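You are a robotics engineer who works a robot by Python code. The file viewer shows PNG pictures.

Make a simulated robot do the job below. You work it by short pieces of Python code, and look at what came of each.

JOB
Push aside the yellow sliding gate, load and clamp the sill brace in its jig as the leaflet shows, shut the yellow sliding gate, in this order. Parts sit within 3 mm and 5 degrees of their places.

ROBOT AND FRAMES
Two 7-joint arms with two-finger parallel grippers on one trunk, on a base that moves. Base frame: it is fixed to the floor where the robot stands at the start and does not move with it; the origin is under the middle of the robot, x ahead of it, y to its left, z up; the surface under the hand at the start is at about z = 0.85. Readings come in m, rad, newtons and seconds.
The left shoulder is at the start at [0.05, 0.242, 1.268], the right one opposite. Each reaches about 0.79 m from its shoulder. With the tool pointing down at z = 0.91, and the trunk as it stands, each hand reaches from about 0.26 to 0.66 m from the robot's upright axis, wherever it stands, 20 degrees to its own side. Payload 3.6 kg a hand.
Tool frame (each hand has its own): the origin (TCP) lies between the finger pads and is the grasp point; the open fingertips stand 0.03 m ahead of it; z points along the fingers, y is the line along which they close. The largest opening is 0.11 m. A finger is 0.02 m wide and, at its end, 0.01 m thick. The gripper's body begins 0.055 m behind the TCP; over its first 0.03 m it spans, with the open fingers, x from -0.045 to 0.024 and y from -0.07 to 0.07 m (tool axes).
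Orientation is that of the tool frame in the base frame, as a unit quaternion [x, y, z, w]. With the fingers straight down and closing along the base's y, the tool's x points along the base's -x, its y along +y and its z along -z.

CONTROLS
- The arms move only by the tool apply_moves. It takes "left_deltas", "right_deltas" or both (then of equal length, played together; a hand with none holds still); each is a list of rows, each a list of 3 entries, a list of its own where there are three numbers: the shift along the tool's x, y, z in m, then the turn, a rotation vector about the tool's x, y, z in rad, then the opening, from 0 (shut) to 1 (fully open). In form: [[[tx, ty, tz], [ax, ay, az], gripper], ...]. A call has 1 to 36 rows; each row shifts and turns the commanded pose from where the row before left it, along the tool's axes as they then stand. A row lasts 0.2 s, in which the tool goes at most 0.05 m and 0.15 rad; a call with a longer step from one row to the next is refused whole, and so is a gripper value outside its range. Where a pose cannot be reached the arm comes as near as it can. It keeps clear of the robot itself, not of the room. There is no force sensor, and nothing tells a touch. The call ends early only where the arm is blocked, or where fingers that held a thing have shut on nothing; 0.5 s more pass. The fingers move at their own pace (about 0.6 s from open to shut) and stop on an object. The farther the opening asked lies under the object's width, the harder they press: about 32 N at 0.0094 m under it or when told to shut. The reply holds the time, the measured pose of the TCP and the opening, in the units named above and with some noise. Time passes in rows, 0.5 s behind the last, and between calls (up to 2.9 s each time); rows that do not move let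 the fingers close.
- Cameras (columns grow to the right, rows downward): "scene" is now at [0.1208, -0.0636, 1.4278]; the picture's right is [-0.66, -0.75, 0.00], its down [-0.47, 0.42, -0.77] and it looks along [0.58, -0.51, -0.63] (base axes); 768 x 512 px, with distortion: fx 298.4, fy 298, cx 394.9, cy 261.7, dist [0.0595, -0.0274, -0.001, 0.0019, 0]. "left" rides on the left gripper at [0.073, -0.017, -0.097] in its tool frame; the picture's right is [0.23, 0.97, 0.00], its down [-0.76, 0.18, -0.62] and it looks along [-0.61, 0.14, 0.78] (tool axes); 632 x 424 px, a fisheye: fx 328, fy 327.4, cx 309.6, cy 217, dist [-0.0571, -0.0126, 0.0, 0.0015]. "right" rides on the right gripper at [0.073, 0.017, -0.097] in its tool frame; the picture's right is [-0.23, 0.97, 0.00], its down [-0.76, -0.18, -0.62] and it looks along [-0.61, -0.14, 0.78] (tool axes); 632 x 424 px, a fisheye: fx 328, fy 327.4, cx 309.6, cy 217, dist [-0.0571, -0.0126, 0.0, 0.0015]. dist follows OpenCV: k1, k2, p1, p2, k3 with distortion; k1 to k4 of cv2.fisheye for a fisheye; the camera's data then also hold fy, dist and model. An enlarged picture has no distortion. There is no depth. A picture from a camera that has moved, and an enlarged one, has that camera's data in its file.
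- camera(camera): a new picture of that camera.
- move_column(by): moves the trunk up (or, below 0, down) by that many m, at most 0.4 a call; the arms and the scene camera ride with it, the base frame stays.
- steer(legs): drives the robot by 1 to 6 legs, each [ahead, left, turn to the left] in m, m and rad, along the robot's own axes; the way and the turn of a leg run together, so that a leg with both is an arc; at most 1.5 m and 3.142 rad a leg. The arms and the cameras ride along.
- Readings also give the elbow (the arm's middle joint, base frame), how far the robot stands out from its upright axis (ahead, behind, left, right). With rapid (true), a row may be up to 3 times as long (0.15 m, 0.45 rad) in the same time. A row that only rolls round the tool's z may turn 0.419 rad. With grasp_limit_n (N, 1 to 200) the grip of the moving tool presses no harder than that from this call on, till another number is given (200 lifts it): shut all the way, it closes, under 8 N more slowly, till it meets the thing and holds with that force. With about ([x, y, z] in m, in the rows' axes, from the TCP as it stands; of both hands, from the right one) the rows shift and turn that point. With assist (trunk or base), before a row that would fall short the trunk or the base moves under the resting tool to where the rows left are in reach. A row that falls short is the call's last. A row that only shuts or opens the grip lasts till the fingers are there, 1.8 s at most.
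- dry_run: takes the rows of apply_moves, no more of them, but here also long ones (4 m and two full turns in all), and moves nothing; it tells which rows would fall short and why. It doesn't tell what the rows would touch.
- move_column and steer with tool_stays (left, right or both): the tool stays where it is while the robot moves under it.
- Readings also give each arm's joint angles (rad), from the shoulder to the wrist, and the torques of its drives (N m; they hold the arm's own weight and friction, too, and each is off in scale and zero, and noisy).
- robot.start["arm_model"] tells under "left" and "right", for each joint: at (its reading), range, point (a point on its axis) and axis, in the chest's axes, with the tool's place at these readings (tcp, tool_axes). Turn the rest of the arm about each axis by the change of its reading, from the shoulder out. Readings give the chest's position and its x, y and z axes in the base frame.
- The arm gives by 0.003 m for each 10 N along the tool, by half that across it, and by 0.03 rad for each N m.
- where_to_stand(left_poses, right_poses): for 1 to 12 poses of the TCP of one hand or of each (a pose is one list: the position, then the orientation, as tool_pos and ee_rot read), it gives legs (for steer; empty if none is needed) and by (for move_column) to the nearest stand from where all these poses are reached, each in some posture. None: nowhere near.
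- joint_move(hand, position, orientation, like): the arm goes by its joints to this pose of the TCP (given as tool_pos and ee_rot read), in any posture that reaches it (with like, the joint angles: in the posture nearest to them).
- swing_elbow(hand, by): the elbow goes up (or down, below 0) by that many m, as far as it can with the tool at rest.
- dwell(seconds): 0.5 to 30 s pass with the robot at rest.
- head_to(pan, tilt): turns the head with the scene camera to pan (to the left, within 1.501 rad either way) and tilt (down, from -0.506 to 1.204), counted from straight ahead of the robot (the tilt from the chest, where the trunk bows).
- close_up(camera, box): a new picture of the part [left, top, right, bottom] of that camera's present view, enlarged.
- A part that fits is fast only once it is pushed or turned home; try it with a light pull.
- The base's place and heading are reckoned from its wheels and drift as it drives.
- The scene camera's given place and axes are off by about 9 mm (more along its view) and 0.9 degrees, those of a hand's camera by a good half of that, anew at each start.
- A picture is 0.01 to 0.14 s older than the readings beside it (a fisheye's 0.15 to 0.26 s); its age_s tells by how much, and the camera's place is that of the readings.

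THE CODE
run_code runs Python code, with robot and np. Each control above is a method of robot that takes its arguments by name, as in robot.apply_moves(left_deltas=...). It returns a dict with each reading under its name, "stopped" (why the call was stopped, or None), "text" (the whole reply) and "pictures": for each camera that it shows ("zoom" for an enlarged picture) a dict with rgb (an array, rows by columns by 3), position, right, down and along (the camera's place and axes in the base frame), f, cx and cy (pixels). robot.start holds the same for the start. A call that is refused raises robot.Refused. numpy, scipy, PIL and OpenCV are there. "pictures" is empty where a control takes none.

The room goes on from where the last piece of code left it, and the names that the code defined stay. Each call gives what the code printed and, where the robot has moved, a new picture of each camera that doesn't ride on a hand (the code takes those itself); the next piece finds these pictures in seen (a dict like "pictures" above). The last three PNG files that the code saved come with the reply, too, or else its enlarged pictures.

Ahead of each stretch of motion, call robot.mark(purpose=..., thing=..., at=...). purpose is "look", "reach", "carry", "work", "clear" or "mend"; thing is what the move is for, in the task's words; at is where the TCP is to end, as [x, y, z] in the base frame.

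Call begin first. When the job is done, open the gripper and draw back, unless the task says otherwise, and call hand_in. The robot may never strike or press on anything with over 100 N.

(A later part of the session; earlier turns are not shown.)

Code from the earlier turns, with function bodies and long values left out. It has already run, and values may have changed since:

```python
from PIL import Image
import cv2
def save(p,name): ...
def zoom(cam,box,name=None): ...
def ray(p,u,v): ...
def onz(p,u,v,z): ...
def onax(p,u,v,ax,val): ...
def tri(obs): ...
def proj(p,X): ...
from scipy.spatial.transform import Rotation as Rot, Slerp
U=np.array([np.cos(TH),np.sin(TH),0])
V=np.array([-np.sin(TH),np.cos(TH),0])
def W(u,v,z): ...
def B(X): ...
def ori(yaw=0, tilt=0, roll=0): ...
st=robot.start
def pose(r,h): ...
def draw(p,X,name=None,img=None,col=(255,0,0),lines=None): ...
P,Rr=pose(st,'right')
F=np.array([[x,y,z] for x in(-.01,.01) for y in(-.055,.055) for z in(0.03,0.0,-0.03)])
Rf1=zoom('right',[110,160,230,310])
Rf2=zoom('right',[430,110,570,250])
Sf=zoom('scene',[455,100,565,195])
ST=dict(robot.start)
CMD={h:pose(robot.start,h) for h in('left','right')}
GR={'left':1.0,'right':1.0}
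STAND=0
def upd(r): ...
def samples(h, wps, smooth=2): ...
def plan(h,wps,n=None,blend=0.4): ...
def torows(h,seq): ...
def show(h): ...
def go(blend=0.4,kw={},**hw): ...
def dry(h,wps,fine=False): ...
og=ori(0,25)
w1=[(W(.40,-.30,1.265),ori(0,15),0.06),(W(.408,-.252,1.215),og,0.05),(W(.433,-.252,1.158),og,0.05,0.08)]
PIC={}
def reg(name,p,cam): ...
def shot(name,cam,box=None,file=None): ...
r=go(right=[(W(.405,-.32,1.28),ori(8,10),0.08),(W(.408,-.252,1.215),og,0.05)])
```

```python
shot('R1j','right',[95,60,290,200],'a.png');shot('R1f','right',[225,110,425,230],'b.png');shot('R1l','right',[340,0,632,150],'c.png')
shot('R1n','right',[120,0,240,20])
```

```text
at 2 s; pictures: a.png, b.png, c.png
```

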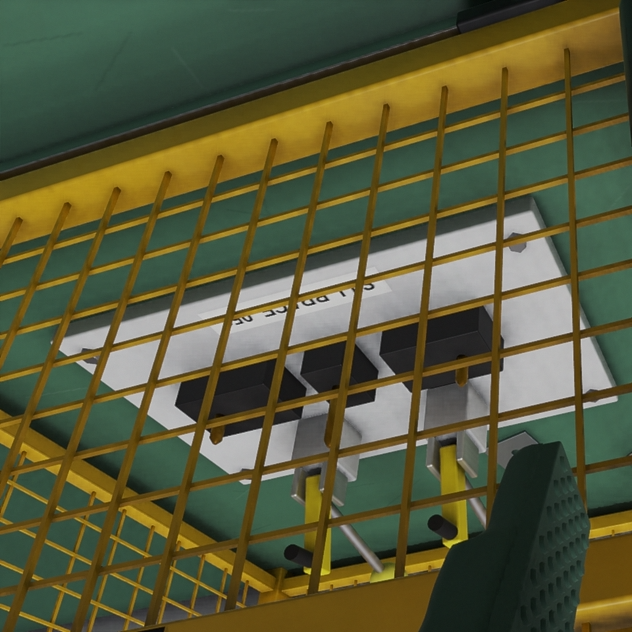

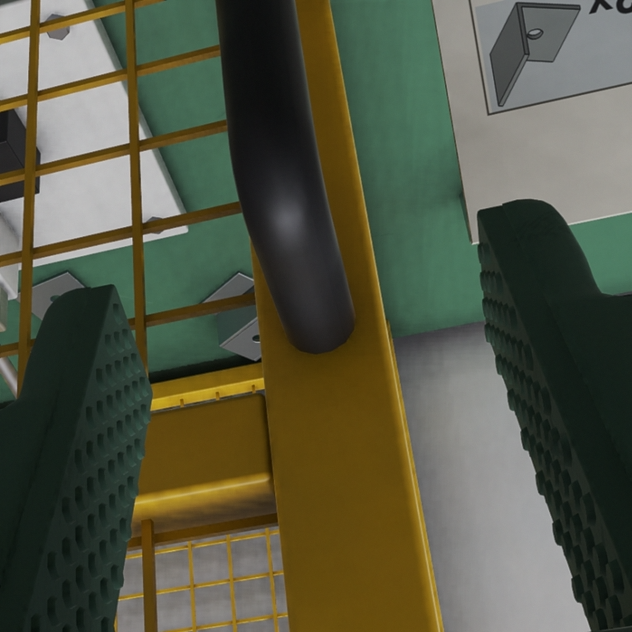

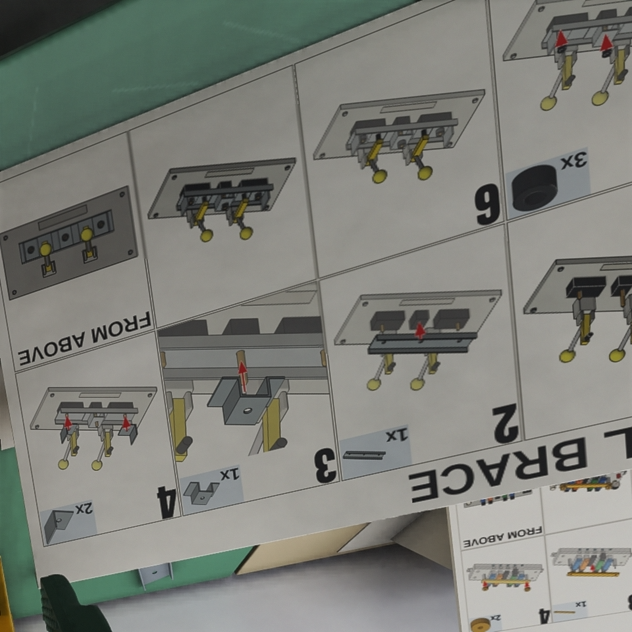

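```python
save(PIC['Sj0'],'a.png');save(PIC['Sn0'],'b.png')
Image.fromarray(np.hstack([PIC['Rn0']['rgb'],PIC['R1n']['rgb']]).astype(np.uint8)).save('c.png')
```

```text
at 2 s; pictures: a.png, b.png, c.png
```

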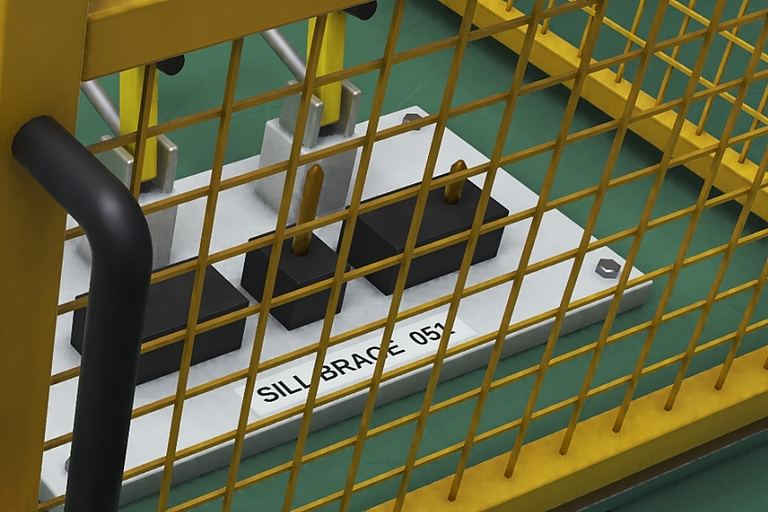

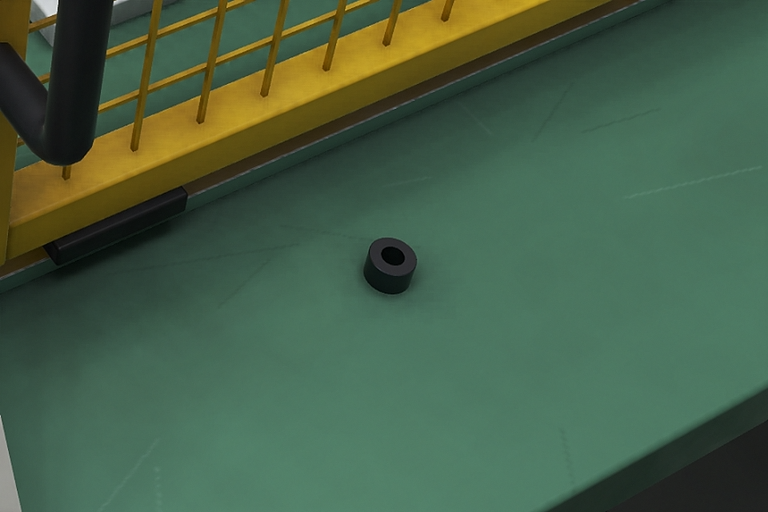

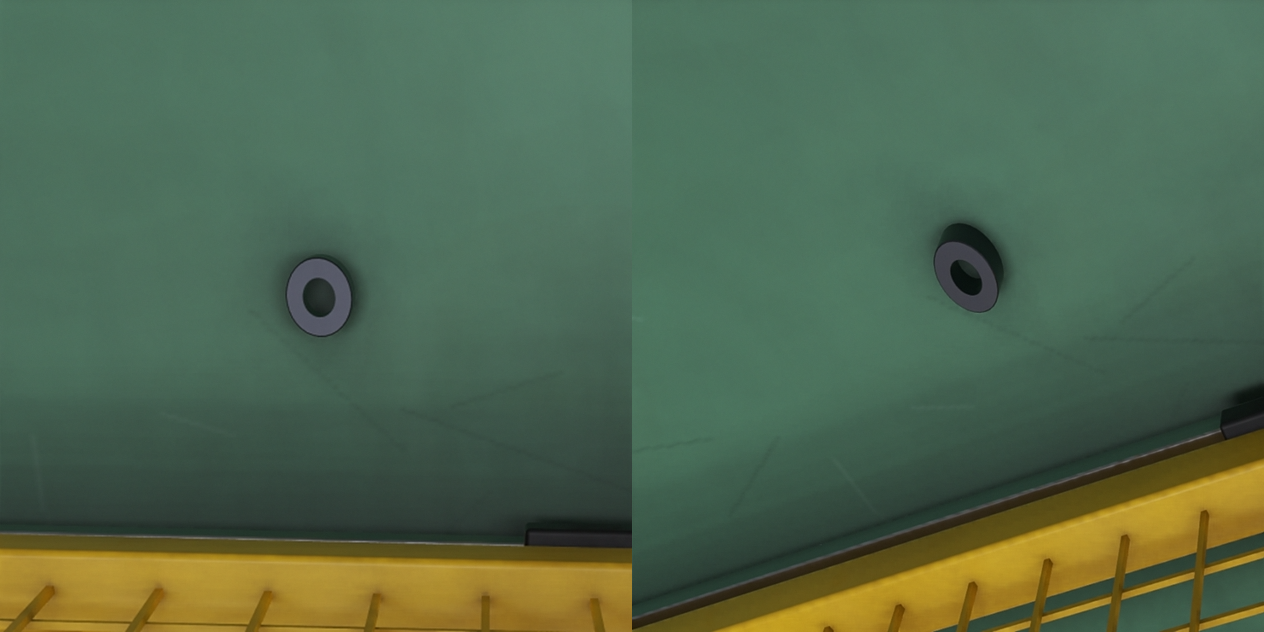

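```python
from scipy.optimize import least_squares
CAL={c:np.zeros(6) for c in('scene','left','right')}; SOFF={0:np.zeros(3)}; LM={}; OBS=[]; FOBS=[]; FG=np.array([0.009,0.0,0.03])
def stT(X,s,p,vec=False):
    # robot-reported frame -> bench-true frame (drift of stand s about the base point)
    c=np.array(list(p['st']['robot x, y, heading'][:2])+[0.]); Rz=Rot.from_rotvec([0,0,s[2]])
    return Rz.apply(X) if vec else Rz.apply(X-c)+c+np.array([s[0],s[1],0])
def cor(p,cal=None,soff=None,world=True):
    p=PIC[p] if isinstance(p,str) else p
    c=(cal or CAL)[p['cam']]; M=np.array([p['right'],p['down'],p['along']]).T
    u_,_,vt=np.linalg.svd(M);M=u_@vt
    pos=np.array(p['position'])+M@c[:3]; M2=M@Rot.from_rotvec(c[3:]).as_matrix()
    if world:
        s=(soff or SOFF)[p['stand']]; pos=stT(pos,s,p); M2=stT(M2.T,s,p,True).T
    q=dict(p);q.update(position=pos,right=M2[:,0],down=M2[:,1],along=M2[:,2]);return q
def nray(p,u,v):
    o,d=ray(dict(p,right=[1,0,0],down=[0,1,0],along=[0,0,1]),u,v);return d
def ob(pic,**kw):
    for k,uv in kw.items():
        OBS[:]=[o for o in OBS if not(o[0]==pic and o[1]==k)]
        if uv is not None: OBS.append((pic,k,uv,nray(PIC[pic],*uv)))
def fob(pic,hand,sx,sy,uv): FOBS.append((pic,hand,sx,sy,nray(PIC[pic],*uv)))
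EXTRA=[]
def BA(verbose=True):
    names=[k for k in dict.fromkeys(o[1] for o in OBS) if sum(o[1]==k for o in OBS)>1]
    for k in names:
        if k not in LM: LM[k]=tri([(cor(o[0]),*o[2]) for o in OBS if o[1]==k])[0]
    cams=list(CAL); sts=[s for s in SOFF if s]
    x0=np.concatenate([CAL[c] for c in cams]+[FG]+[SOFF[s] for s in sts]+[LM[k] for k in names])
    def un(x):
        cal={c:x[6*i:6*i+6] for i,c in enumerate(cams)};fg=x[18:21]
        so={0:np.zeros(3),**{s:x[21+3*i:24+3*i] for i,s in enumerate(sts)}};o=21+3*len(sts)
        return cal,fg,so,{k:x[o+3*i:o+3*i+3] for i,k in enumerate(names)}
    def res(x,lab=None):
        cal,fg,so,lm=un(x);out=[];C={}
        def rr(pic,X,d,world,own=False):
            if (pic,world) not in C:
                q=cor(pic,cal,so,world);C[pic,world]=(q['position'],np.array([q['right'],q['down'],q['along']]),q['f'])
            o,M,f=C[pic,world];c=M@(X-o);n=np.linalg.norm(c)
            sig=np.sqrt((1.5/f)**2+0.0007**2+(0.0003/n)**2)
            return (c/n-d)/sig,np.linalg.norm(c/n-d)*n
        for pic,k,uv,d in OBS:
            if k in lm:
                e,m=rr(pic,lm[k],d,True);out.append(e)
                if lab is not None: lab.append((pic,k,round(float(np.linalg.norm(e)),1),round(m*1000,1)))
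        for pic,h,sx,sy,d in FOBS:
            s=PIC[pic]['st'];P,R=pose(s,h)
            e,m=rr(pic,P+R.apply([sx*fg[0],sy*(s[h+'_finger_gap']/2+fg[1]),fg[2]]),d,False);out.append(e)
            if lab is not None: lab.append((pic,(h,sx,sy),round(float(np.linalg.norm(e)),1),round(m*1000,1)))
        for c in cams:
            k=1 if c=='scene' else .6
            out.append(cal[c]/(k*np.array([.005,.005,.008,.009,.009,.009])))
        out.append((fg-[.009,0,.03])/[.001,.0005,.001])
        for s in sts: out.append(so[s]/[.03,.03,.03])
        for f in EXTRA: out.append(np.atleast_1d(f(lm)))
        return np.concatenate(out)
    sol=least_squares(res,x0,loss='soft_l1',f_scale=2.0,x_scale=0.001)
    cal,fg,so,lm=un(sol.x);CAL.update(cal);FG[:]=fg;SOFF.update(so);LM.update(lm)
    lab=[];res(sol.x,lab); sd=un(np.sqrt(np.diag(np.linalg.pinv(sol.jac.T@sol.jac))))
    if verbose:
        for c in cams: print(c,CAL[c]*1000,'sd',np.round(sd[0][c]*1000,1))
        print('FG',FG,'SOFF',SOFF)
        for k in names: print(k,B(LM[k]),np.round(sd[3][k]*1000,1))
    print('rms',np.sqrt(np.mean([l[2]**2 for l in lab])),'worst',sorted(lab,key=lambda l:-l[2])[:6])
for a in [('Rf1',1,-1,(472,66)),('Rf1',-1,-1,(534,187)),('Rf2',1,1,(62,202)),('Rf2',-1,1,(55,306)),('R1f',1,-1,(113,286)),('R1f',-1,-1,(151,390)),('R1f',1,1,(478,211)),('Sf',-1,-1,(405,341)),('Sf',1,-1,(461,359))]:
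    fob(a[0],'right',*a[1:])
ob('Sn0',ringA=(392.5,256));ob('Rn0',ringA=(319,297));ob('R1n',ringA=(334,277));ob('Lz2',ringA=(234,166))
ob('Sj0',boltFR=(608,265),plFR=(652,280),pinR=(459,160),pinM=(316,165),plBR=(418,105),boltBR=(412,119))
ob('Rz1',boltFR=(78,263),boltFL=(539,272),plFR=(54,249),plFL=(563,252))
ob('R1j',boltFL=(516,244),plFR=(58,349),plFL=(531,208),pinR=(214,444),pinM=(329,447),pinL=(462,385),plBL=(618,399))
ob('R1f',boltFL=(58,30),plBL=(188,230),leafTR=(472,244),hathole=(257,338))
ob('Lz3',plBL=(418,348),leafTR=(268,69),pinL=(186,151),hathole=(441,470))
ob('Sz1',leafTR=(406,335),hathole=(321,278),pinM=(758,290))
ob('R1l',leafTR=(39,584))
ob('Rz3',leafBR=(122,370),leafTL=(572,574))
ob('Lz2',leafBR=(416,209));ob('S0',leafBR=(428,402),leafTL=(89,340));ob('L0',leafTL=(407,175))
BA()
Image.fromarray(np.hstack([PIC['Lf1']['rgb'],PIC['Lf2']['rgb']]).astype(np.uint8)).save('a.png')
save(PIC['Slf1'],'b.png');save(PIC['Slf2'],'c.png')
```

```text
scene [ -0.1441  -1.5     -2.9107   5.7575  -4.804  -15.5161] sd [2.3 2.2 2.5 3.8 3.7 3.5]
left [ 2.6065  0.8208  1.386  -4.3124 -0.8695  2.5226] sd [2.3 2.3 2.5 4.7 3.8 3.9]
right [ -4.2387   2.7101   7.4656  -2.3924  -2.0431 -10.2008] sd [0.6 0.8 1.3 3.5 3.7 2.9]
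FG [0.0094 0.001  0.03  ] SOFF {0: array([0., 0., 0.])}
ringA [ 0.4287 -0.4101  0.8566] [1.6 1.6 2.8]
boltFR [ 0.6119 -0.6906  0.8636] [2.4 5.9 5.5]
plFR [ 0.6051 -0.7135  0.8523] [2.2 6.1 5.3]
pinR [ 0.6864 -0.6474  0.8944] [31.8 61.6 45.6]
pinM [ 0.6672 -0.5324  0.9381] [11.6 17.8 14.6]
boltFL [ 0.6036 -0.3696  0.8656] [2.5 2.3 4.2]
plFL [ 0.5923 -0.3546  0.8522] [2.7 2.2 5.1]
pinL [ 0.6581 -0.4305  0.9176] [4.4 5.1 5.9]
plBL [ 0.7678 -0.349   0.8604] [5.7 4.1 6.2]
leafTR [ 0.51   -0.2148  1.1125] [2.1 0.8 1.8]
hathole [ 0.875  -0.3277  0.877 ] [7.  4.7 6.2]
leafBR [ 0.3591 -0.2159  0.8495] [2.5 2.4 5.9]
leafTL [0.5061 0.2066 1.1119] [4.1 4.  4.8]
rms 0.786295662944428 worst [('R1l', 'leafTR', 2.7, np.float64(3.5)), ('Sj0', 'plFR', 2.1, np.float64(2.3)), ('R1f', ('right', 1, 1), 1.3, np.float64(0.5)), ('Rz1', 'plFR', 1.2, np.float64(1.6)), ('R1j', 'plFR', 1.2, np.float64(1.9)), ('Rz1', 'boltFR', 1.1, np.float64(1.5))]
at 2 s; pictures: a.png, b.png, c.png
```

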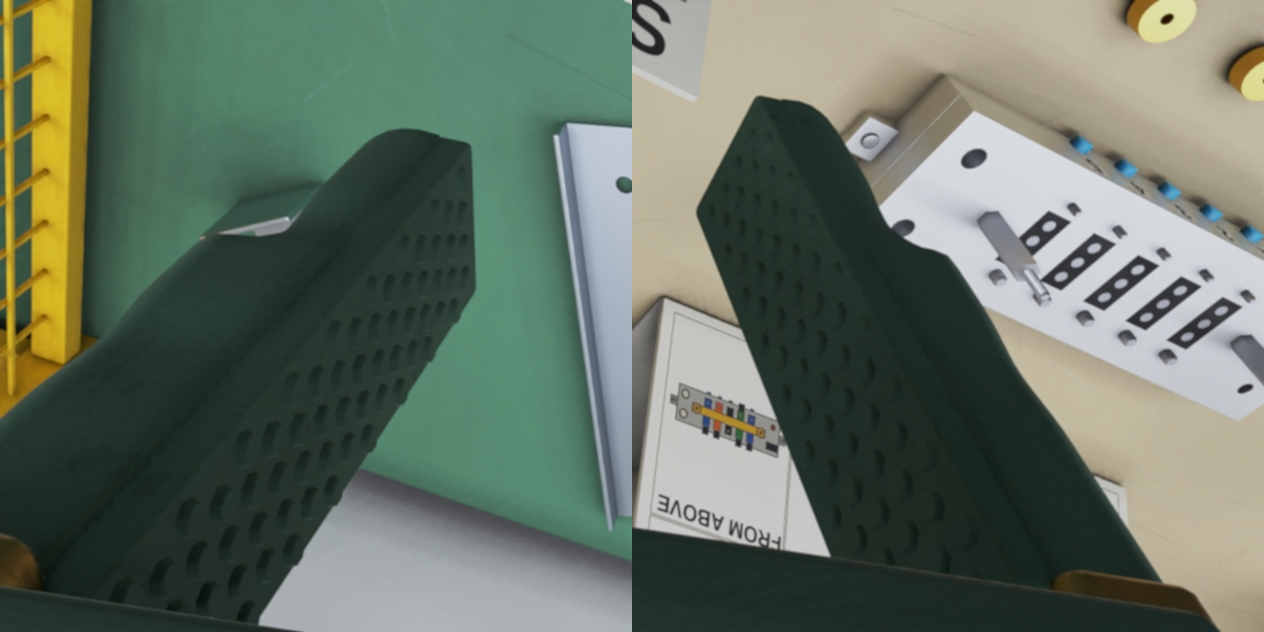

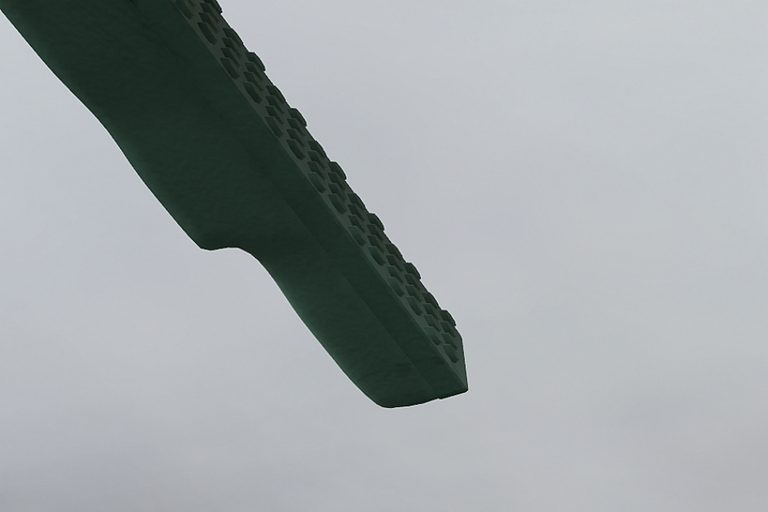

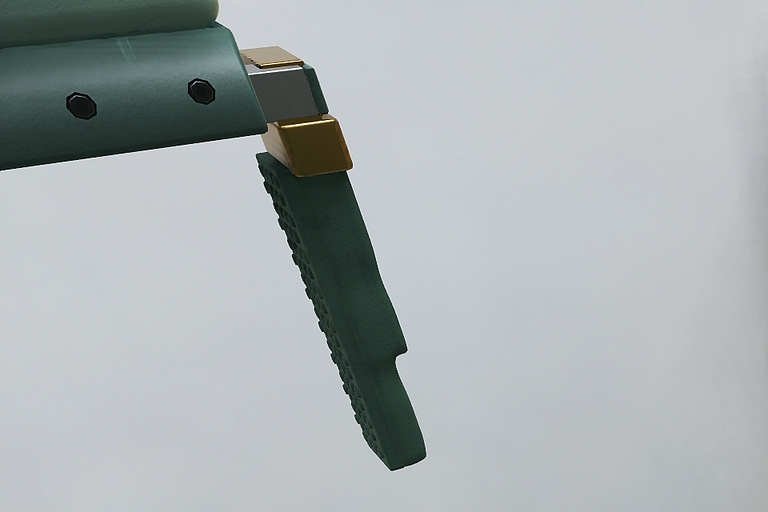

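```python
for a in [('Lf1',1,-1,(470,145)),('Lf1',-1,-1,(475,290)),('Lf2',1,1,(125,97)),('Lf2',-1,1,(65,211)),('Slf1',1,1,(467,390)),('Slf1',-1,1,(461,336)),('Slf2',1,-1,(391,470))]:
    fob(a[0],'left',*a[1:])
ob('R1l',leafTR=None)
EXTRA.append(lambda lm:np.array([lm['boltFR'][2]-lm['boltFL'][2],lm['plFR'][2]-lm['plFL'][2],lm['plBL'][2]-lm['plFL'][2],lm['leafTL'][2]-lm['leafTR'][2],lm['pinR'][2]-lm['pinL'][2]])/0.001)
BA()
print('rail',B(onz(cor('Sz2'),505,222,.852)),B(onz(cor('Sz2'),225,338,.852)),B(onz(cor('Sn0'),190,196,.852)))
print('stop',B(onz(cor('Sz2'),510,224,.848)),'gate br',B(onax(dict(cor('Sz2')),222,338,2,.865)))
print('edge',B(onz(cor('Rz2'),0,276,.848)),B(onz(cor('Rz2'),630,293,.848)),B(onz(cor('Sz2'),620,318,.848)))
print(B(tri([(cor('Sz3'),259,305),(cor('R0'),443,137),(cor('R1f'),321,322)])[0]),B(tri([(cor('Sz3'),285,330),(cor('R0'),450,88),(cor('Lz2'),66,126)])[0]))
```

```text
scene [  1.5826  -2.0942  -0.7159   5.7189  -6.3125 -16.4883] sd [1.8 1.6 0.9 3.4 3.1 2.1]
left [ 3.134  -0.2117 -0.0446 -5.4233  0.4016 -0.0407] sd [0.5 0.8 1.  4.  2.7 2.2]
right [ -4.2909   2.5807   8.1059  -2.459   -1.3002 -11.392 ] sd [0.5 0.7 1.  3.3 3.2 2.1]
FG [0.0094 0.0008 0.03  ] SOFF {0: array([0., 0., 0.])}
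ringA [ 0.4288 -0.4098  0.8584] [1.4 1.4 2.4]
boltFR [ 0.6115 -0.6884  0.8659] [1.9 4.1 3.4]
plFR [ 0.6037 -0.7097  0.8562] [1.8 4.4 3.5]
pinR [ 0.6634 -0.6212  0.9178] [3.6 7.  5. ]
pinM [ 0.6644 -0.5293  0.9415] [10.9 16.7 13.6]
boltFL [ 0.6037 -0.3694  0.8659] [2.  1.9 3.4]
plFL [ 0.5904 -0.354   0.8563] [1.9 1.8 3.4]
pinL [ 0.6584 -0.4303  0.9178] [3.5 4.3 4.9]
plBL [ 0.772  -0.3501  0.8566] [3.2 2.8 3.5]
leafTR [ 0.5093 -0.2151  1.1134] [1.2 0.7 1.3]
hathole [ 0.8752 -0.3276  0.8772] [5.2 4.  5. ]
leafBR [ 0.3592 -0.2166  0.851 ] [2.3 2.2 5.5]
leafTL [0.5042 0.2051 1.1133] [2.1 1.9 1.6]
rms 0.7 worst [('Sj0', 'plFR', 2.0, np.float64(2.3)), ('R1f', ('right', 1, 1), 1.5, np.float64(0.6)), ('R1j', 'plFR', 1.2, np.float64(1.8)), ('R1n', 'ringA', 1.1, np.float64(0.9)), ('Rz1', 'boltFR', 1.1, np.float64(1.6)), ('Rz1', 'plFR', 1.1, np.float64(1.6))]
rail [ 0.5115 -1.362   0.852 ] [ 0.5057 -0.8426  0.852 ] [ 0.491  -0.3597  0.852 ]
stop [ 0.5087 -1.3718  0.848 ] gate br [ 0.4987 -0.8215  0.865 ]
edge [ 0.3355 -0.7579  0.848 ] [0.3151 0.1937 0.848 ] [ 0.3476 -1.2715  0.848 ]
[ 0.4805 -0.2545  1.1483] [ 0.439  -0.2564  1.1471]
at 2 s; pictures: none, as the robot has not moved
```

```python
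H=W(.439,-.2555,1.147)
TH=np.radians(-13.8);U[:]=[np.cos(TH),np.sin(TH),0];V[:]=[-np.sin(TH),np.cos(TH),0]
print(B(H)); hu,hv,hz=B(H)
og=ori(0,25)
print(B(ori(0,30,-6).apply([0,0,1])))
dry('right',[(W(hu-.004,hv,1.158),og)]+[(W(hu-.004,hv-d,1.158),ori(0,25+10*d/.535,-5*d/.535)) for d in (.1,.2,.3,.4,.45,.5,.535)])
```

```text
[ 0.4336 -0.2646  1.147 ]
[ 0.5    -0.0905 -0.8613]
every row is in reach
at 2 s; pictures: scene
```

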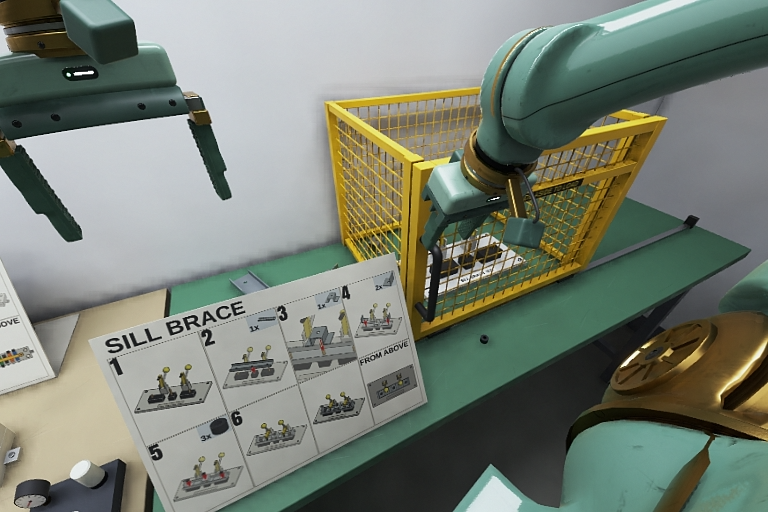

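```python
r=go(right=[(W(hu-.004,hv,1.155),og,0.045,0.09),(W(hu-.004,hv,1.154),og,0.023,0.004)])
shot('R2','right',file='a.png');shot('R2f','right',[265,110,385,230])
if not r['stopped']:
    robot.mark(purpose='work',thing='yellow sliding gate',at=W(hu-.004,hv-.525,1.154).tolist())
    r=go(blend=0.8,right=[(W(hu-.004,hv-.525,1.154),ori(0,32,-4),0.024,0.14)])
    shot('R3','right',file='b.png')
```

```text
right uvz [ 0.4296 -0.2638  1.154 ] err mm [0.0819 0.8042 0.    ] rot err [-0.0014 -0.0025 -0.0018] gap 0.0229 elbow [ 0.1807 -0.465   1.4542] 
  q [0.152, 2.215, -0.112, 2.475, 1.778, -1.016, 1.527] tau [5.46, 7.83, 3.84, -2.51, -0.3, 0.09, 0.04] chest [0.0286 0.0058 1.2701] t 3.7
right uvz [ 0.4291 -0.7884  1.1536] err mm [-0.4075  1.2457 -0.4   ] rot err [ 0.0045 -0.0023  0.0032] gap 0.0235 elbow [ 0.1971 -0.5213  1.285 ] 
  q [1.112, 1.606, -0.675, 0.372, 2.18, -1.63, -0.557] tau [2.5, 11.22, 1.76, 1.16, -0.31, 0.54, 0.0] chest [0.0307 0.0073 1.2691] t 8.8
at 9 s; pictures: scene, a.png, b.png
```

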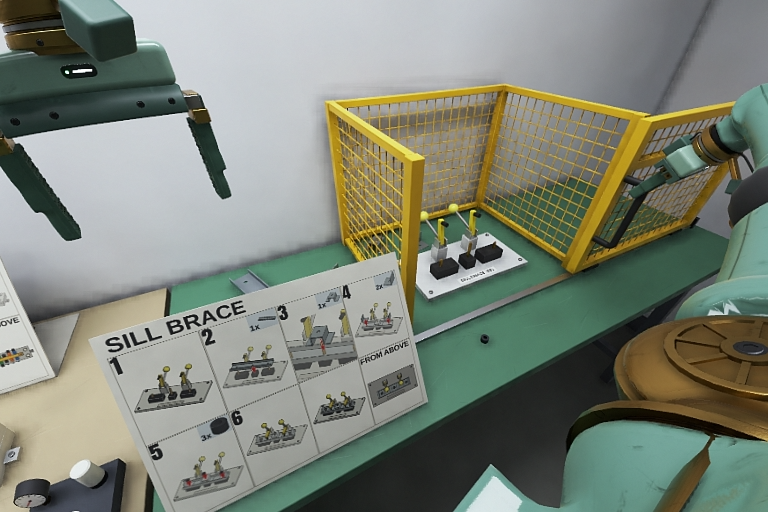

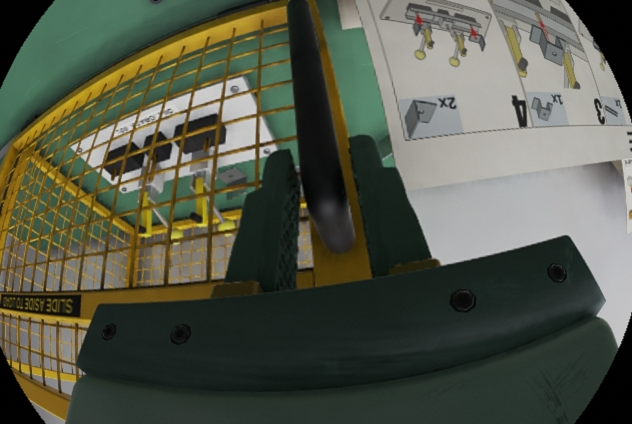

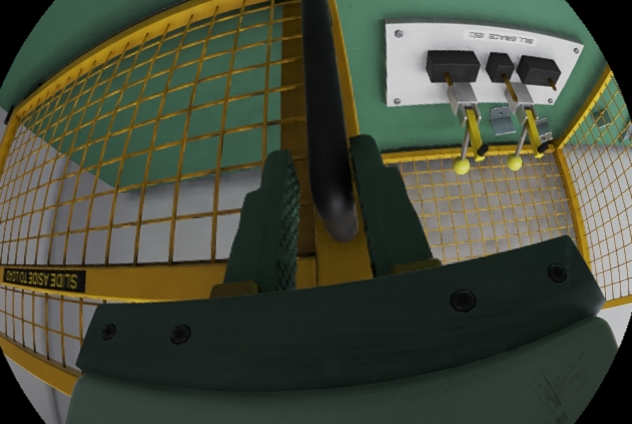

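```python
shot('R3j','right',[380,20,590,175],'a.png');shot('S3j','scene',[405,200,535,302],'b.png');shot('R3k','right',[560,40,632,150],'c.png')
shot('S3g','scene',[600,110,740,250])
```

```text
at 9 s; pictures: a.png, b.png, c.png
```

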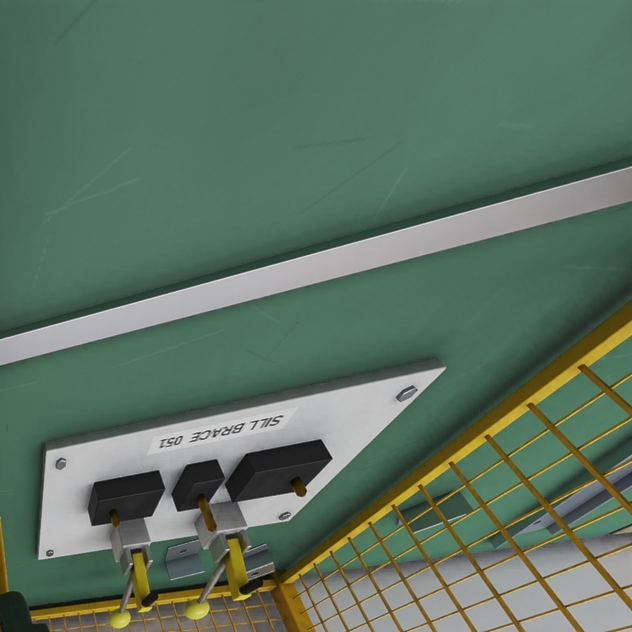

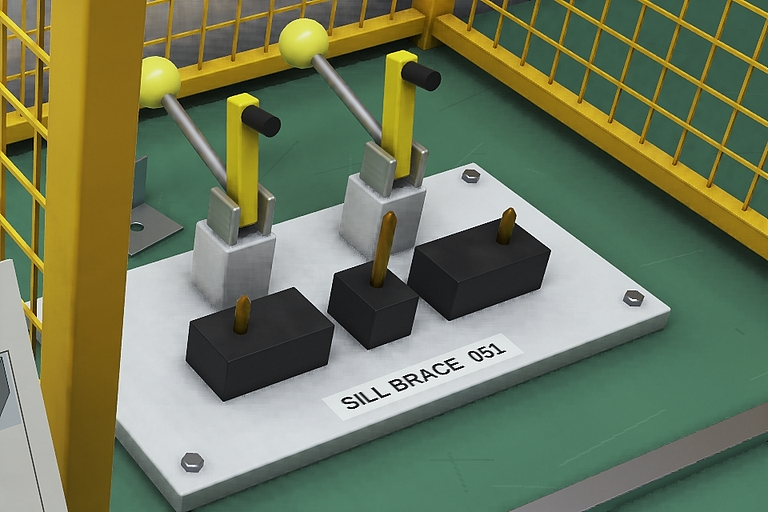

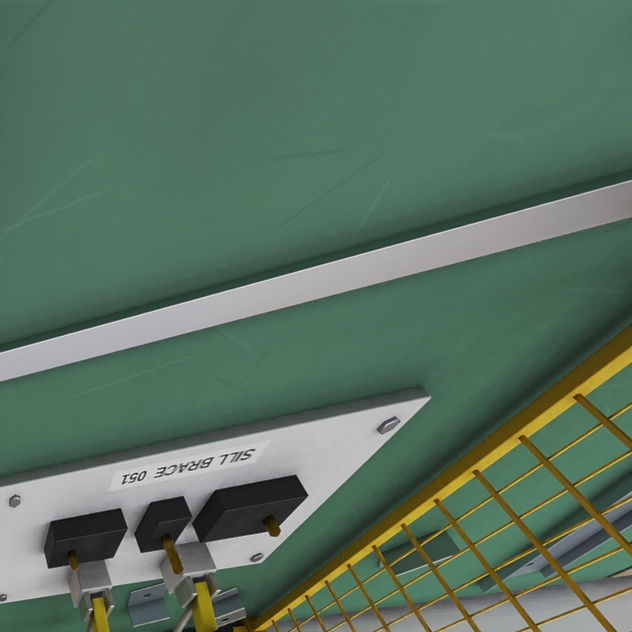

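```python
def look(name,cam,X,half,file=None):
    p=reg('_t',robot.camera(camera=cam)['pictures'][cam],cam);u,v=proj(cor(p),X).mean(0);h,w=p['rgb'].shape[:2]
    hy=half*(2/3 if cam=='scene' else 1)
    u=np.clip(u,2,w-2);v=np.clip(v,2,h-2)
    hx=min(half,u,w-u);hy=min(hy,v,h-v)
    return shot(name,cam,[u-hx,v-hy,u+hx,v+hy],file)
shot('R3a','right',[385,25,510,140],'a.png');shot('R3b','right',[455,90,555,175],'b.png');shot('R3c','right',[505,55,565,100],'c.png')
```

```text
at 9 s; pictures: a.png, b.png, c.png
```

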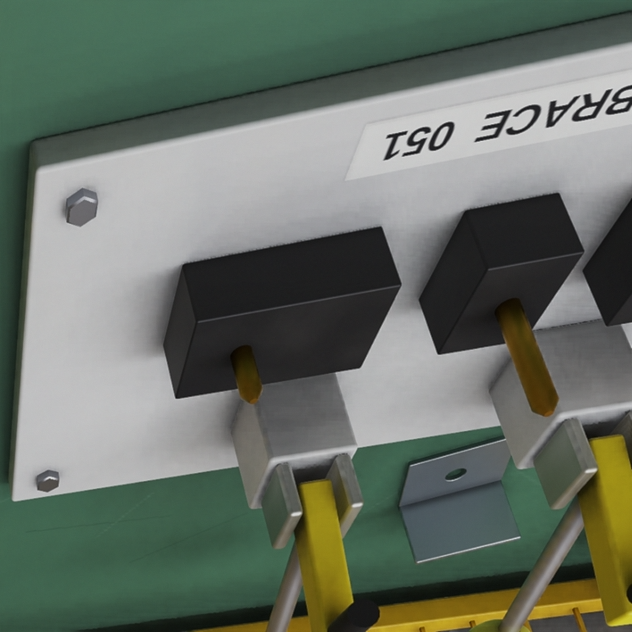

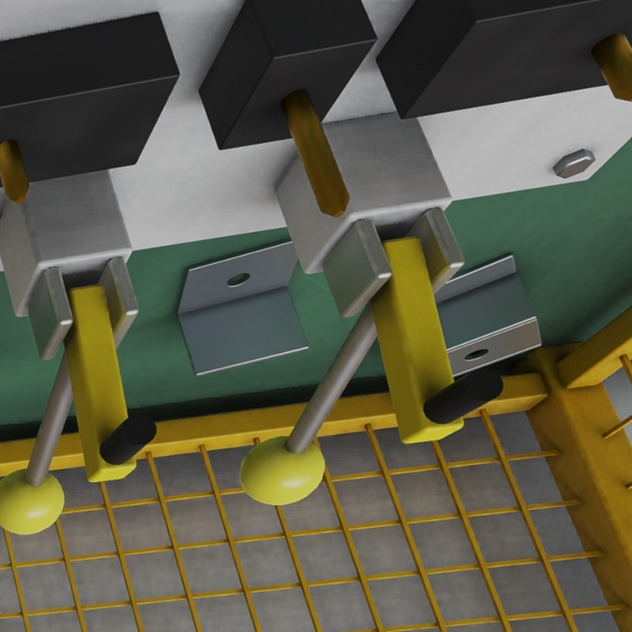

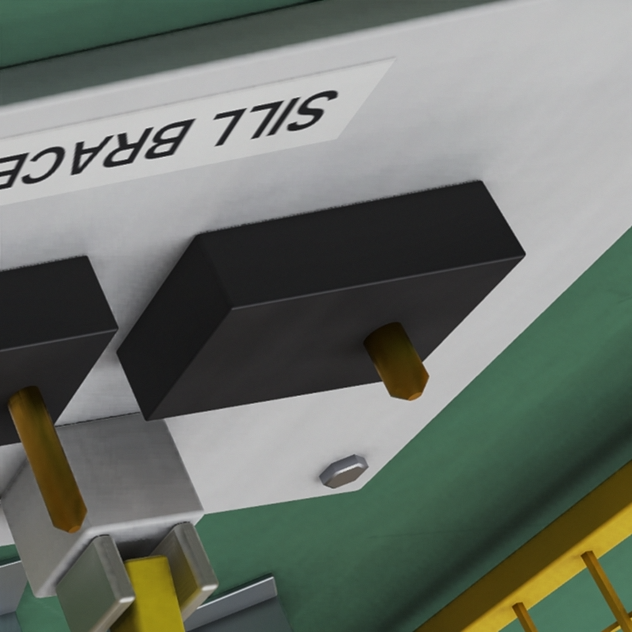

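```python
ob('S3j',boltFR=(634,296),boltFL=(192.5,461),boltBR=(471.5,174),pinR=(511,208.5),pinM=(390,212.5),pinL=(243.5,297),
 bRFR=(550,251),bRFL=(457,285),bRBL=(415,250),bMFR=(418,296),bMFL=(375,312),bMBL=(333,275),bLFR=(334,326),bLFL=(226,365),bLBL=(190,321),bLBR=(294,288),
 labR=(523,352),labL=(343,424),ballR=(304,43),ballL=(154,82),padR=(432,81),padL=(272,128),angBhole=(136,227))
ob('R3a',boltFR=(82.5,212),boltBR=(48,484),pinR=(252,402),pinM=(546,414),bRFR=(196,321),bRFL=(400,286),bRBL=(360,368),bMFR=(488,269),bMFL=(583,252),labR=(365,124),angBhole=(456,474))
ob('R3b',pinM=(337,215),ballL=(283,470),ballR=(28,503),bMFR=(273,57),bMFL=(376,39),bLFR=(476,21),angBhole=(238,280),hathole=(476,355),padR=(141,428),padL=(482,379))
ob('R3c',pinL=(412,398),pinM=(72,532),bLFR=(232,308),bLFL=(525,254),bLBR=(146,420),bMFL=(117,328),labL=(397,57),boltBL=(345,474))
ob('R3j',boltFL=(408,395))
ob('Lz3',boltBL=(387,322),ballL=(132,380),angBhole=(283,341))
for p_ in('Sj0','Rz1','R1j'): ob(p_,plFR=None,plFL=None)
ob('R1f',plBL=None)
EXTRA[:]=[lambda lm:np.array([lm['boltFR'][2]-lm[k][2] for k in('boltFL','boltBR','boltBL')]+[lm['bMFR'][2]-lm[k][2] for k in 'bRFR bRFL bRBL bMFL bLFR bLFL bLBR'.split()]+[lm['leafTL'][2]-lm['leafTR'][2],lm['pinR'][2]-lm['pinL'][2],lm['labR'][2]-lm['labL'][2]])/0.0005]
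BA()
```

```text
scene [  2.2571  -0.9695  -0.674    9.4651  -7.9623 -15.4318] sd [1.3 1.4 0.8 2.9 2.  1.9]
left [ 3.3861  0.0669 -0.4587 -5.0984 -1.0387 -0.242 ] sd [0.4 0.8 1.  3.7 2.3 2. ]
right [ -4.9468   2.5248   7.5955  -4.7726   3.484  -14.5479] sd [0.3 0.7 0.9 3.1 1.8 1.3]
FG [0.0094 0.0008 0.0297] SOFF {0: array([0., 0., 0.])}
ringA [ 0.4211 -0.4182  0.8604] [1.3 1.1 2. ]
boltFR [ 0.5963 -0.6966  0.8704] [1.3 1.  1.3]
pinR [ 0.6508 -0.6337  0.92  ] [1.3 1.1 1.2]
pinM [ 0.6501 -0.5385  0.9471] [1.1 0.9 1.1]
boltBR [ 0.7446 -0.6958  0.8704] [1.7 1.3 1.3]
boltFL [ 0.5946 -0.3804  0.8704] [1.3 1.  1.3]
pinL [ 0.6495 -0.4431  0.9201] [1.3 1.1 1.2]
plBL [ 0.7574 -0.3623  0.8656] [4.  3.1 4.5]
leafTR [ 0.5041 -0.2255  1.1145] [1.2 0.7 1.2]
hathole [ 0.8651 -0.3437  0.8824] [1.9 1.5 2. ]
leafBR [ 0.3549 -0.224   0.853 ] [2.3 2.1 5.3]
leafTL [0.5076 0.1939 1.1145] [2.  1.8 1.3]
bRFR [ 0.6307 -0.6542  0.8953] [1.5 1.1 1.2]
bRFL [ 0.6306 -0.5827  0.8953] [1.5 1.1 1.2]
bRBL [ 0.6691 -0.5825  0.8954] [1.6 1.2 1.2]
bMFR [ 0.6304 -0.5537  0.8954] [1.3 1.  1.1]
bMFL [ 0.6302 -0.5227  0.8954] [1.3 1.  1.2]
bLFR [ 0.6299 -0.4936  0.8955] [1.4 1.1 1.2]
bLFL [ 0.6296 -0.4219  0.8953] [1.4 1.2 1.2]
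bLBR [ 0.6687 -0.4937  0.8955] [1.5 1.2 1.2]
labR [ 0.5884 -0.6038  0.8658] [1.5 1.1 1.3]
labL [ 0.587  -0.4733  0.8659] [1.5 1.2 1.3]
ballR [ 0.8125 -0.5935  0.9612] [2.  1.3 1.8]
ballL [ 0.8124 -0.4809  0.9606] [1.7 1.3 1.7]
padR [ 0.6944 -0.5936  0.9934] [1.6 1.1 1.4]
padL [ 0.6935 -0.4825  0.9923] [1.5 1.2 1.5]
angBhole [ 0.8105 -0.474   0.8543] [1.8 1.3 1.8]
boltBL [ 0.7426 -0.3796  0.8705] [2.  1.6 1.4]
rms 0.49080656995287963 worst [('R1f', ('right', 1, 1), 1.4, np.float64(0.5)), ('Rf1', ('right', -1, -1), 1.2, np.float64(0.5)), ('S3j', 'bRBL', 1.1, np.float64(1.3)), ('Lz3', 'hathole', 1.0, np.float64(2.0)), ('S3j', 'bRFL', 1.0, np.float64(1.2)), ('R1f', 'boltFL', 0.9, np.float64(0.8))]
at 9 s; pictures: none, as the robot has not moved
```

```python
shot('R3r','right',[20,0,300,220],'a.png');shot('L3a','left',[95,50,370,270],'b.png');shot('S3r','scene',[440,160,720,330],'c.png')
```

```text
at 9 s; pictures: a.png, b.png, c.png
```

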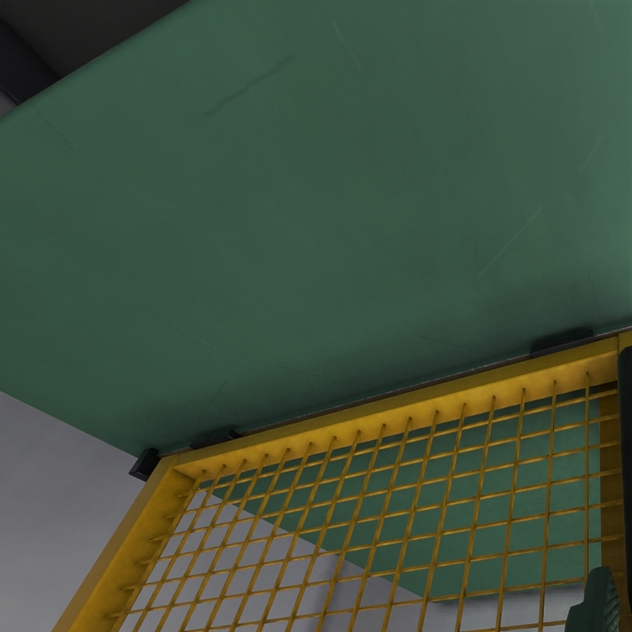

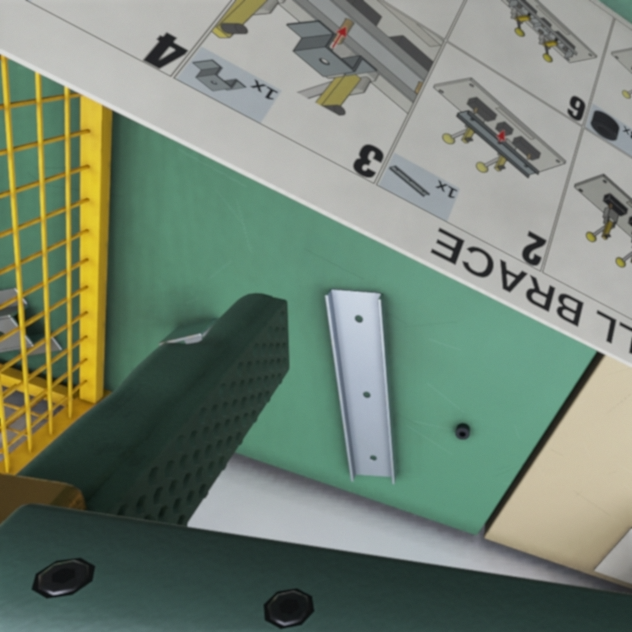

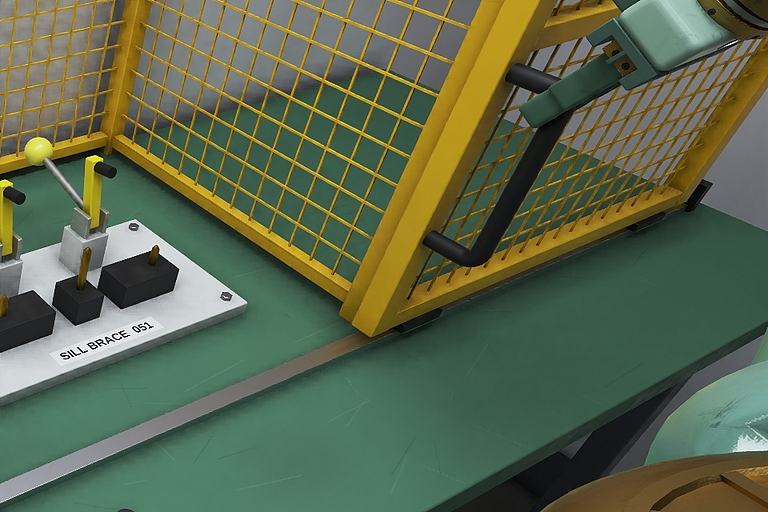

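```python
shot('L3c','left',[165,112,285,232],'a.png');look('L3h','left',W(.865,-.344,.87),25,'b.png');look('L3b','left',W(.82,-.47,.87),15,'c.png')
```

```text
at 9 s; pictures: a.png, b.png, c.png
```

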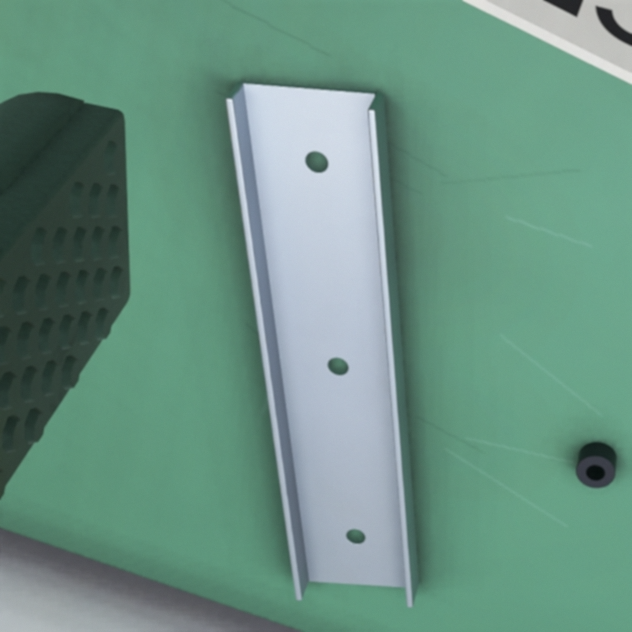

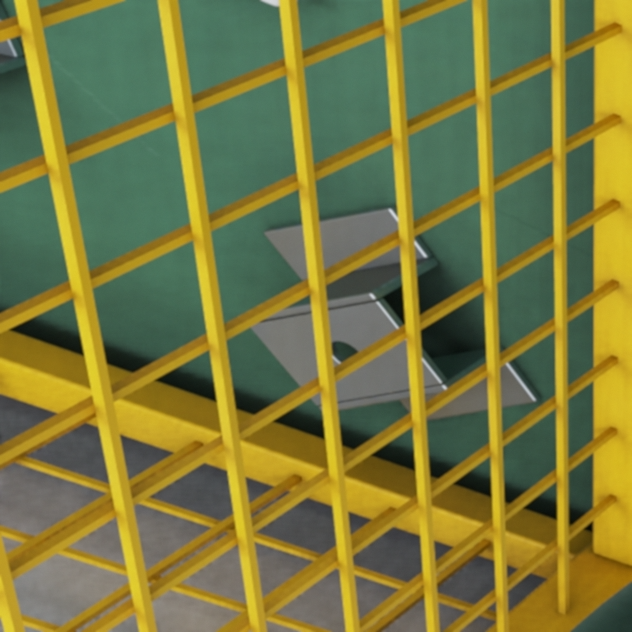

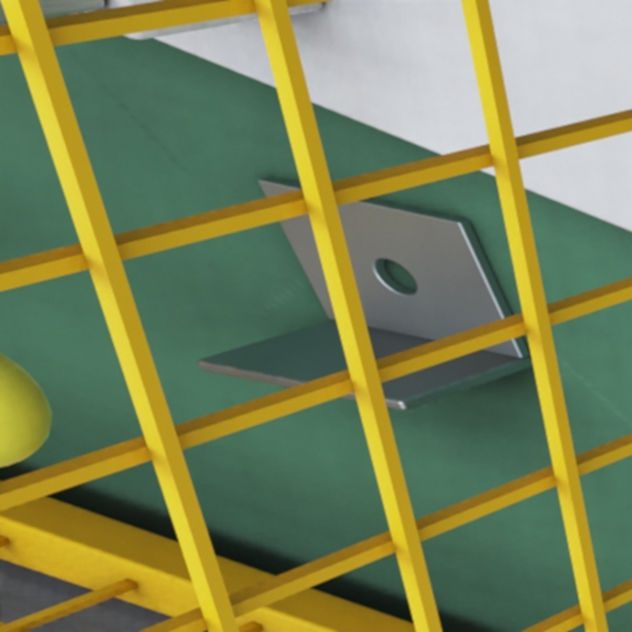

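```python
def OZ(pic,uv,z): return B(onz(cor(pic),*uv,z))
def TR(*a):
    X,e=tri([(cor(p),*uv) for p,uv in a]);return B(X),np.round(np.array(e)*1000,1)
hs=[OZ('L3c',uv,.8545) for uv in [(316.5,161.5),(338,366),(356,536)]];print('chan holes',hs,np.linalg.norm(np.diff(hs,axis=0),axis=1),np.degrees(np.arctan2(*(hs[2]-hs[0])[1::-1])))
c=[OZ('L3c',uv,.8545) for uv in [(245,84),(375,94),(405,587),(309,581)]];print(c,np.linalg.norm(c[0]-c[1]),np.linalg.norm(c[1]-c[2]))
for z in(.865,.87,.875): print(z,OZ('L3c',(230,99),z),OZ('L3c',(372,110),z))
print('ringB',OZ('L3c',(595.5,472),.862))
print('angB base',[OZ('L3b',uv,.8545) for uv in [(259,180),(461,222),(521,355),(332,320),(395,276)]])
print('angB top',TR(('L3b',(199,363)),('R3b',(197,374))),TR(('L3b',(403,405)),('R3b',(307,348))))
print('hat foot',[OZ('L3h',uv,.8545) for uv in [(265,231),(392,208),(537,400),(428,257)]])
print('hat top',[OZ('L3h',uv,.8824) for uv in [(251,322),(372,295),(444,387),(322,410)]],TR(('L3h',(372,295)),('R3b',(537,318))))
print('cage back left inner',TR(('L3h',(590,545)),('R3b',(545,375))))
print('cage right post foot',OZ('S3r',(341,314),.852),'back right',OZ('S3r',(107,153),.852),'gate foot',OZ('S3r',(372,338),.865))
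print('left post top',OZ('Sz3',(240,165),1.26),OZ('Sz3',(262,160),1.26),OZ('Sz3',(224,154),1.26),OZ('Sz3',(79,56),1.26))
print('angA',OZ('Lf1',(205,236),.892),OZ('Lf1',(290,218),.892))
```

```text
chan holes [array([ 0.6928, -0.0174,  0.8545]), array([0.7805, 0.0186, 0.8545]), array([0.868 , 0.0547, 0.8545])] [0.0947 0.0946] 22.354931856948394
[array([ 0.6747, -0.0509,  0.8545]), array([ 0.6559, -0.0054,  0.8545]), array([0.8878, 0.0858, 0.8545]), array([0.9053, 0.0428, 0.8545])] 0.04928319341438968 0.24914998602845204
0.865 [ 0.6777 -0.0531  0.865 ] [ 0.6575 -0.0039  0.865 ]
0.87 [ 0.6751 -0.0524  0.87  ] [ 0.6551 -0.0037  0.87  ]
0.875 [ 0.6725 -0.0517  0.875 ] [ 0.6527 -0.0035  0.875 ]
ringB [0.7766 0.1397 0.862 ]
angB base [array([ 0.7943, -0.4977,  0.8545]), array([ 0.7825, -0.4515,  0.8545]), array([ 0.8174, -0.4432,  0.8545]), array([ 0.8299, -0.4886,  0.8545]), array([ 0.8076, -0.4704,  0.8545])]
angB top (array([ 0.8335, -0.4916,  0.8895]), array([1.2, 1.2])) (array([ 0.8228, -0.4458,  0.8894]), array([1.4, 1.4]))
hat foot [array([ 0.8485, -0.3798,  0.8545]), array([ 0.8205, -0.3419,  0.8545]), array([ 0.8771, -0.3   ,  0.8545]), array([ 0.8343, -0.3321,  0.8545])]
hat top [array([ 0.8636, -0.3666,  0.8824]), array([ 0.835 , -0.3309,  0.8824]), array([ 0.8615, -0.3115,  0.8824]), array([ 0.8899, -0.3485,  0.8824])] (array([ 0.838 , -0.3329,  0.881 ]), array([1.5, 1.5]))
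cage back left inner (array([ 0.9187, -0.2733,  0.8712]), array([0.5, 0.5]))
cage right post foot [ 0.5325 -0.8041  0.852 ] back right [ 0.9246 -0.806   0.852 ] gate foot [ 0.4827 -0.783   0.865 ]
left post top [ 0.5251 -0.2664  1.26  ] [ 0.527  -0.2889  1.26  ] [ 0.5538 -0.2667  1.26  ] [ 0.9917 -0.2684  1.26  ]
angA [ 0.7921 -0.1888  0.892 ] [ 0.7636 -0.1533  0.892 ]
at 9 s; pictures: none, as the robot has not moved
```

```python
def boxpts(x,y,z): return np.array([[a,b,c] for a in x for b in y for c in z])
BL=[(0,1),(2,3),(4,5),(6,7),(0,2),(1,3),(4,6),(5,7),(0,4),(1,5),(2,6),(3,7)]
shot('S3h','scene',[635,105,755,205]);shot('S3l','scene',[0,0,240,160])
for n,h,f in(('S3h','right','a.png'),('S3l','left','b.png'),('S1','right','c.png')):
    P,R=pose(PIC[n]['st'],h);q=cor(n,world=False)
    im=draw(q,P+R.apply(boxpts((-.024,.024),(-.055,.055),(-.115,-.055))),lines=BL)
    im=draw(q,P+R.apply(boxpts((-.045,-.024),(-.02,.02),(-.115,-.075))),f,im,(0,255,255),BL)
```

```text
at 9 s; pictures: a.png, b.png, c.png
```

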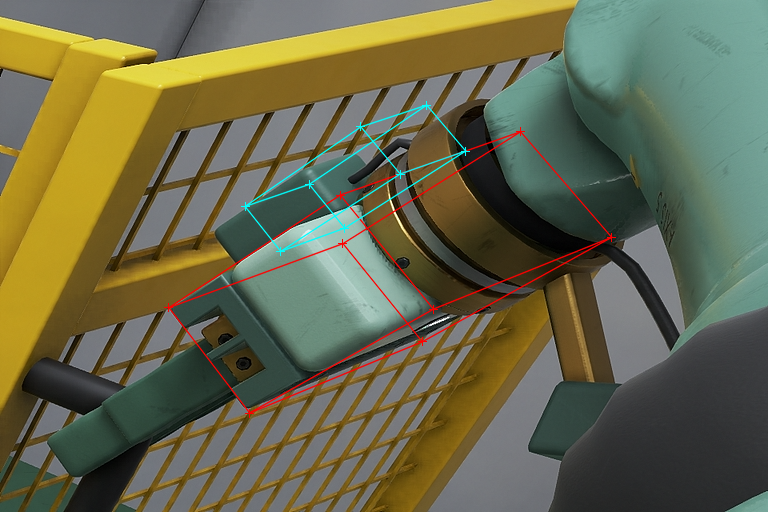

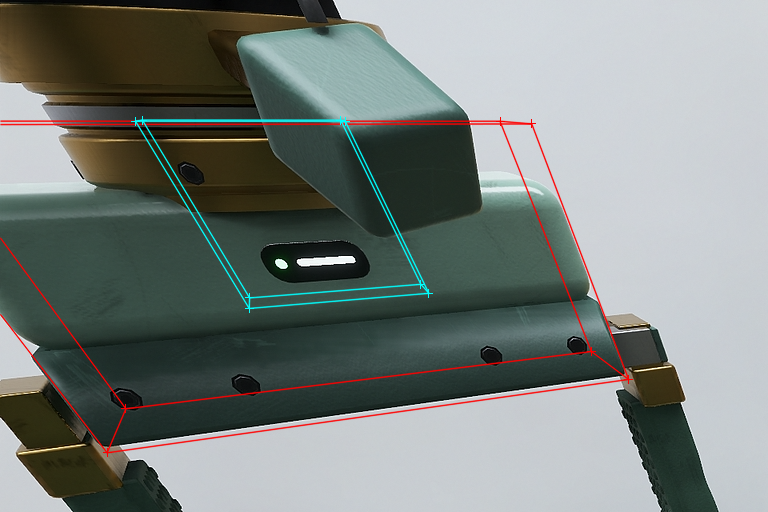

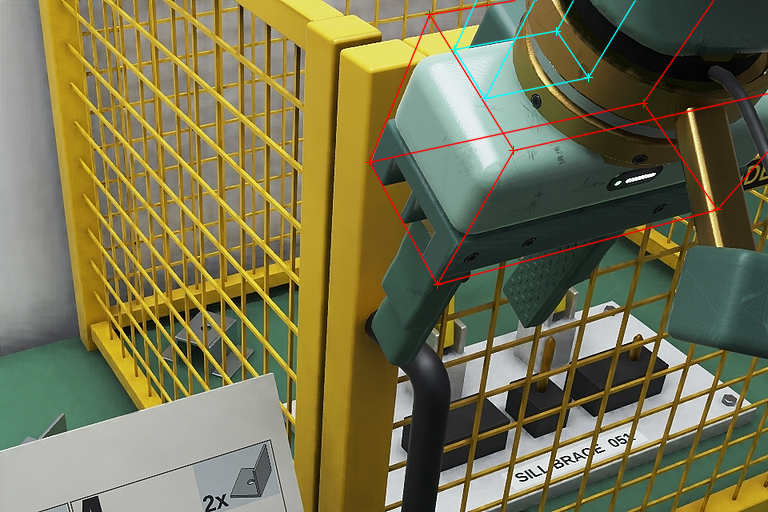

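```python
robot.mark(purpose='look',thing='sill brace parts and bench legs',at=list(ST['right_tool_pos']))
r=upd(robot.head_to(pan=-0.15,tilt=0.85))
shot('S4','scene');shot('S4a','scene',[180,300,560,512],'a.png')
```

```text
at 10 s; pictures: scene, a.png
```

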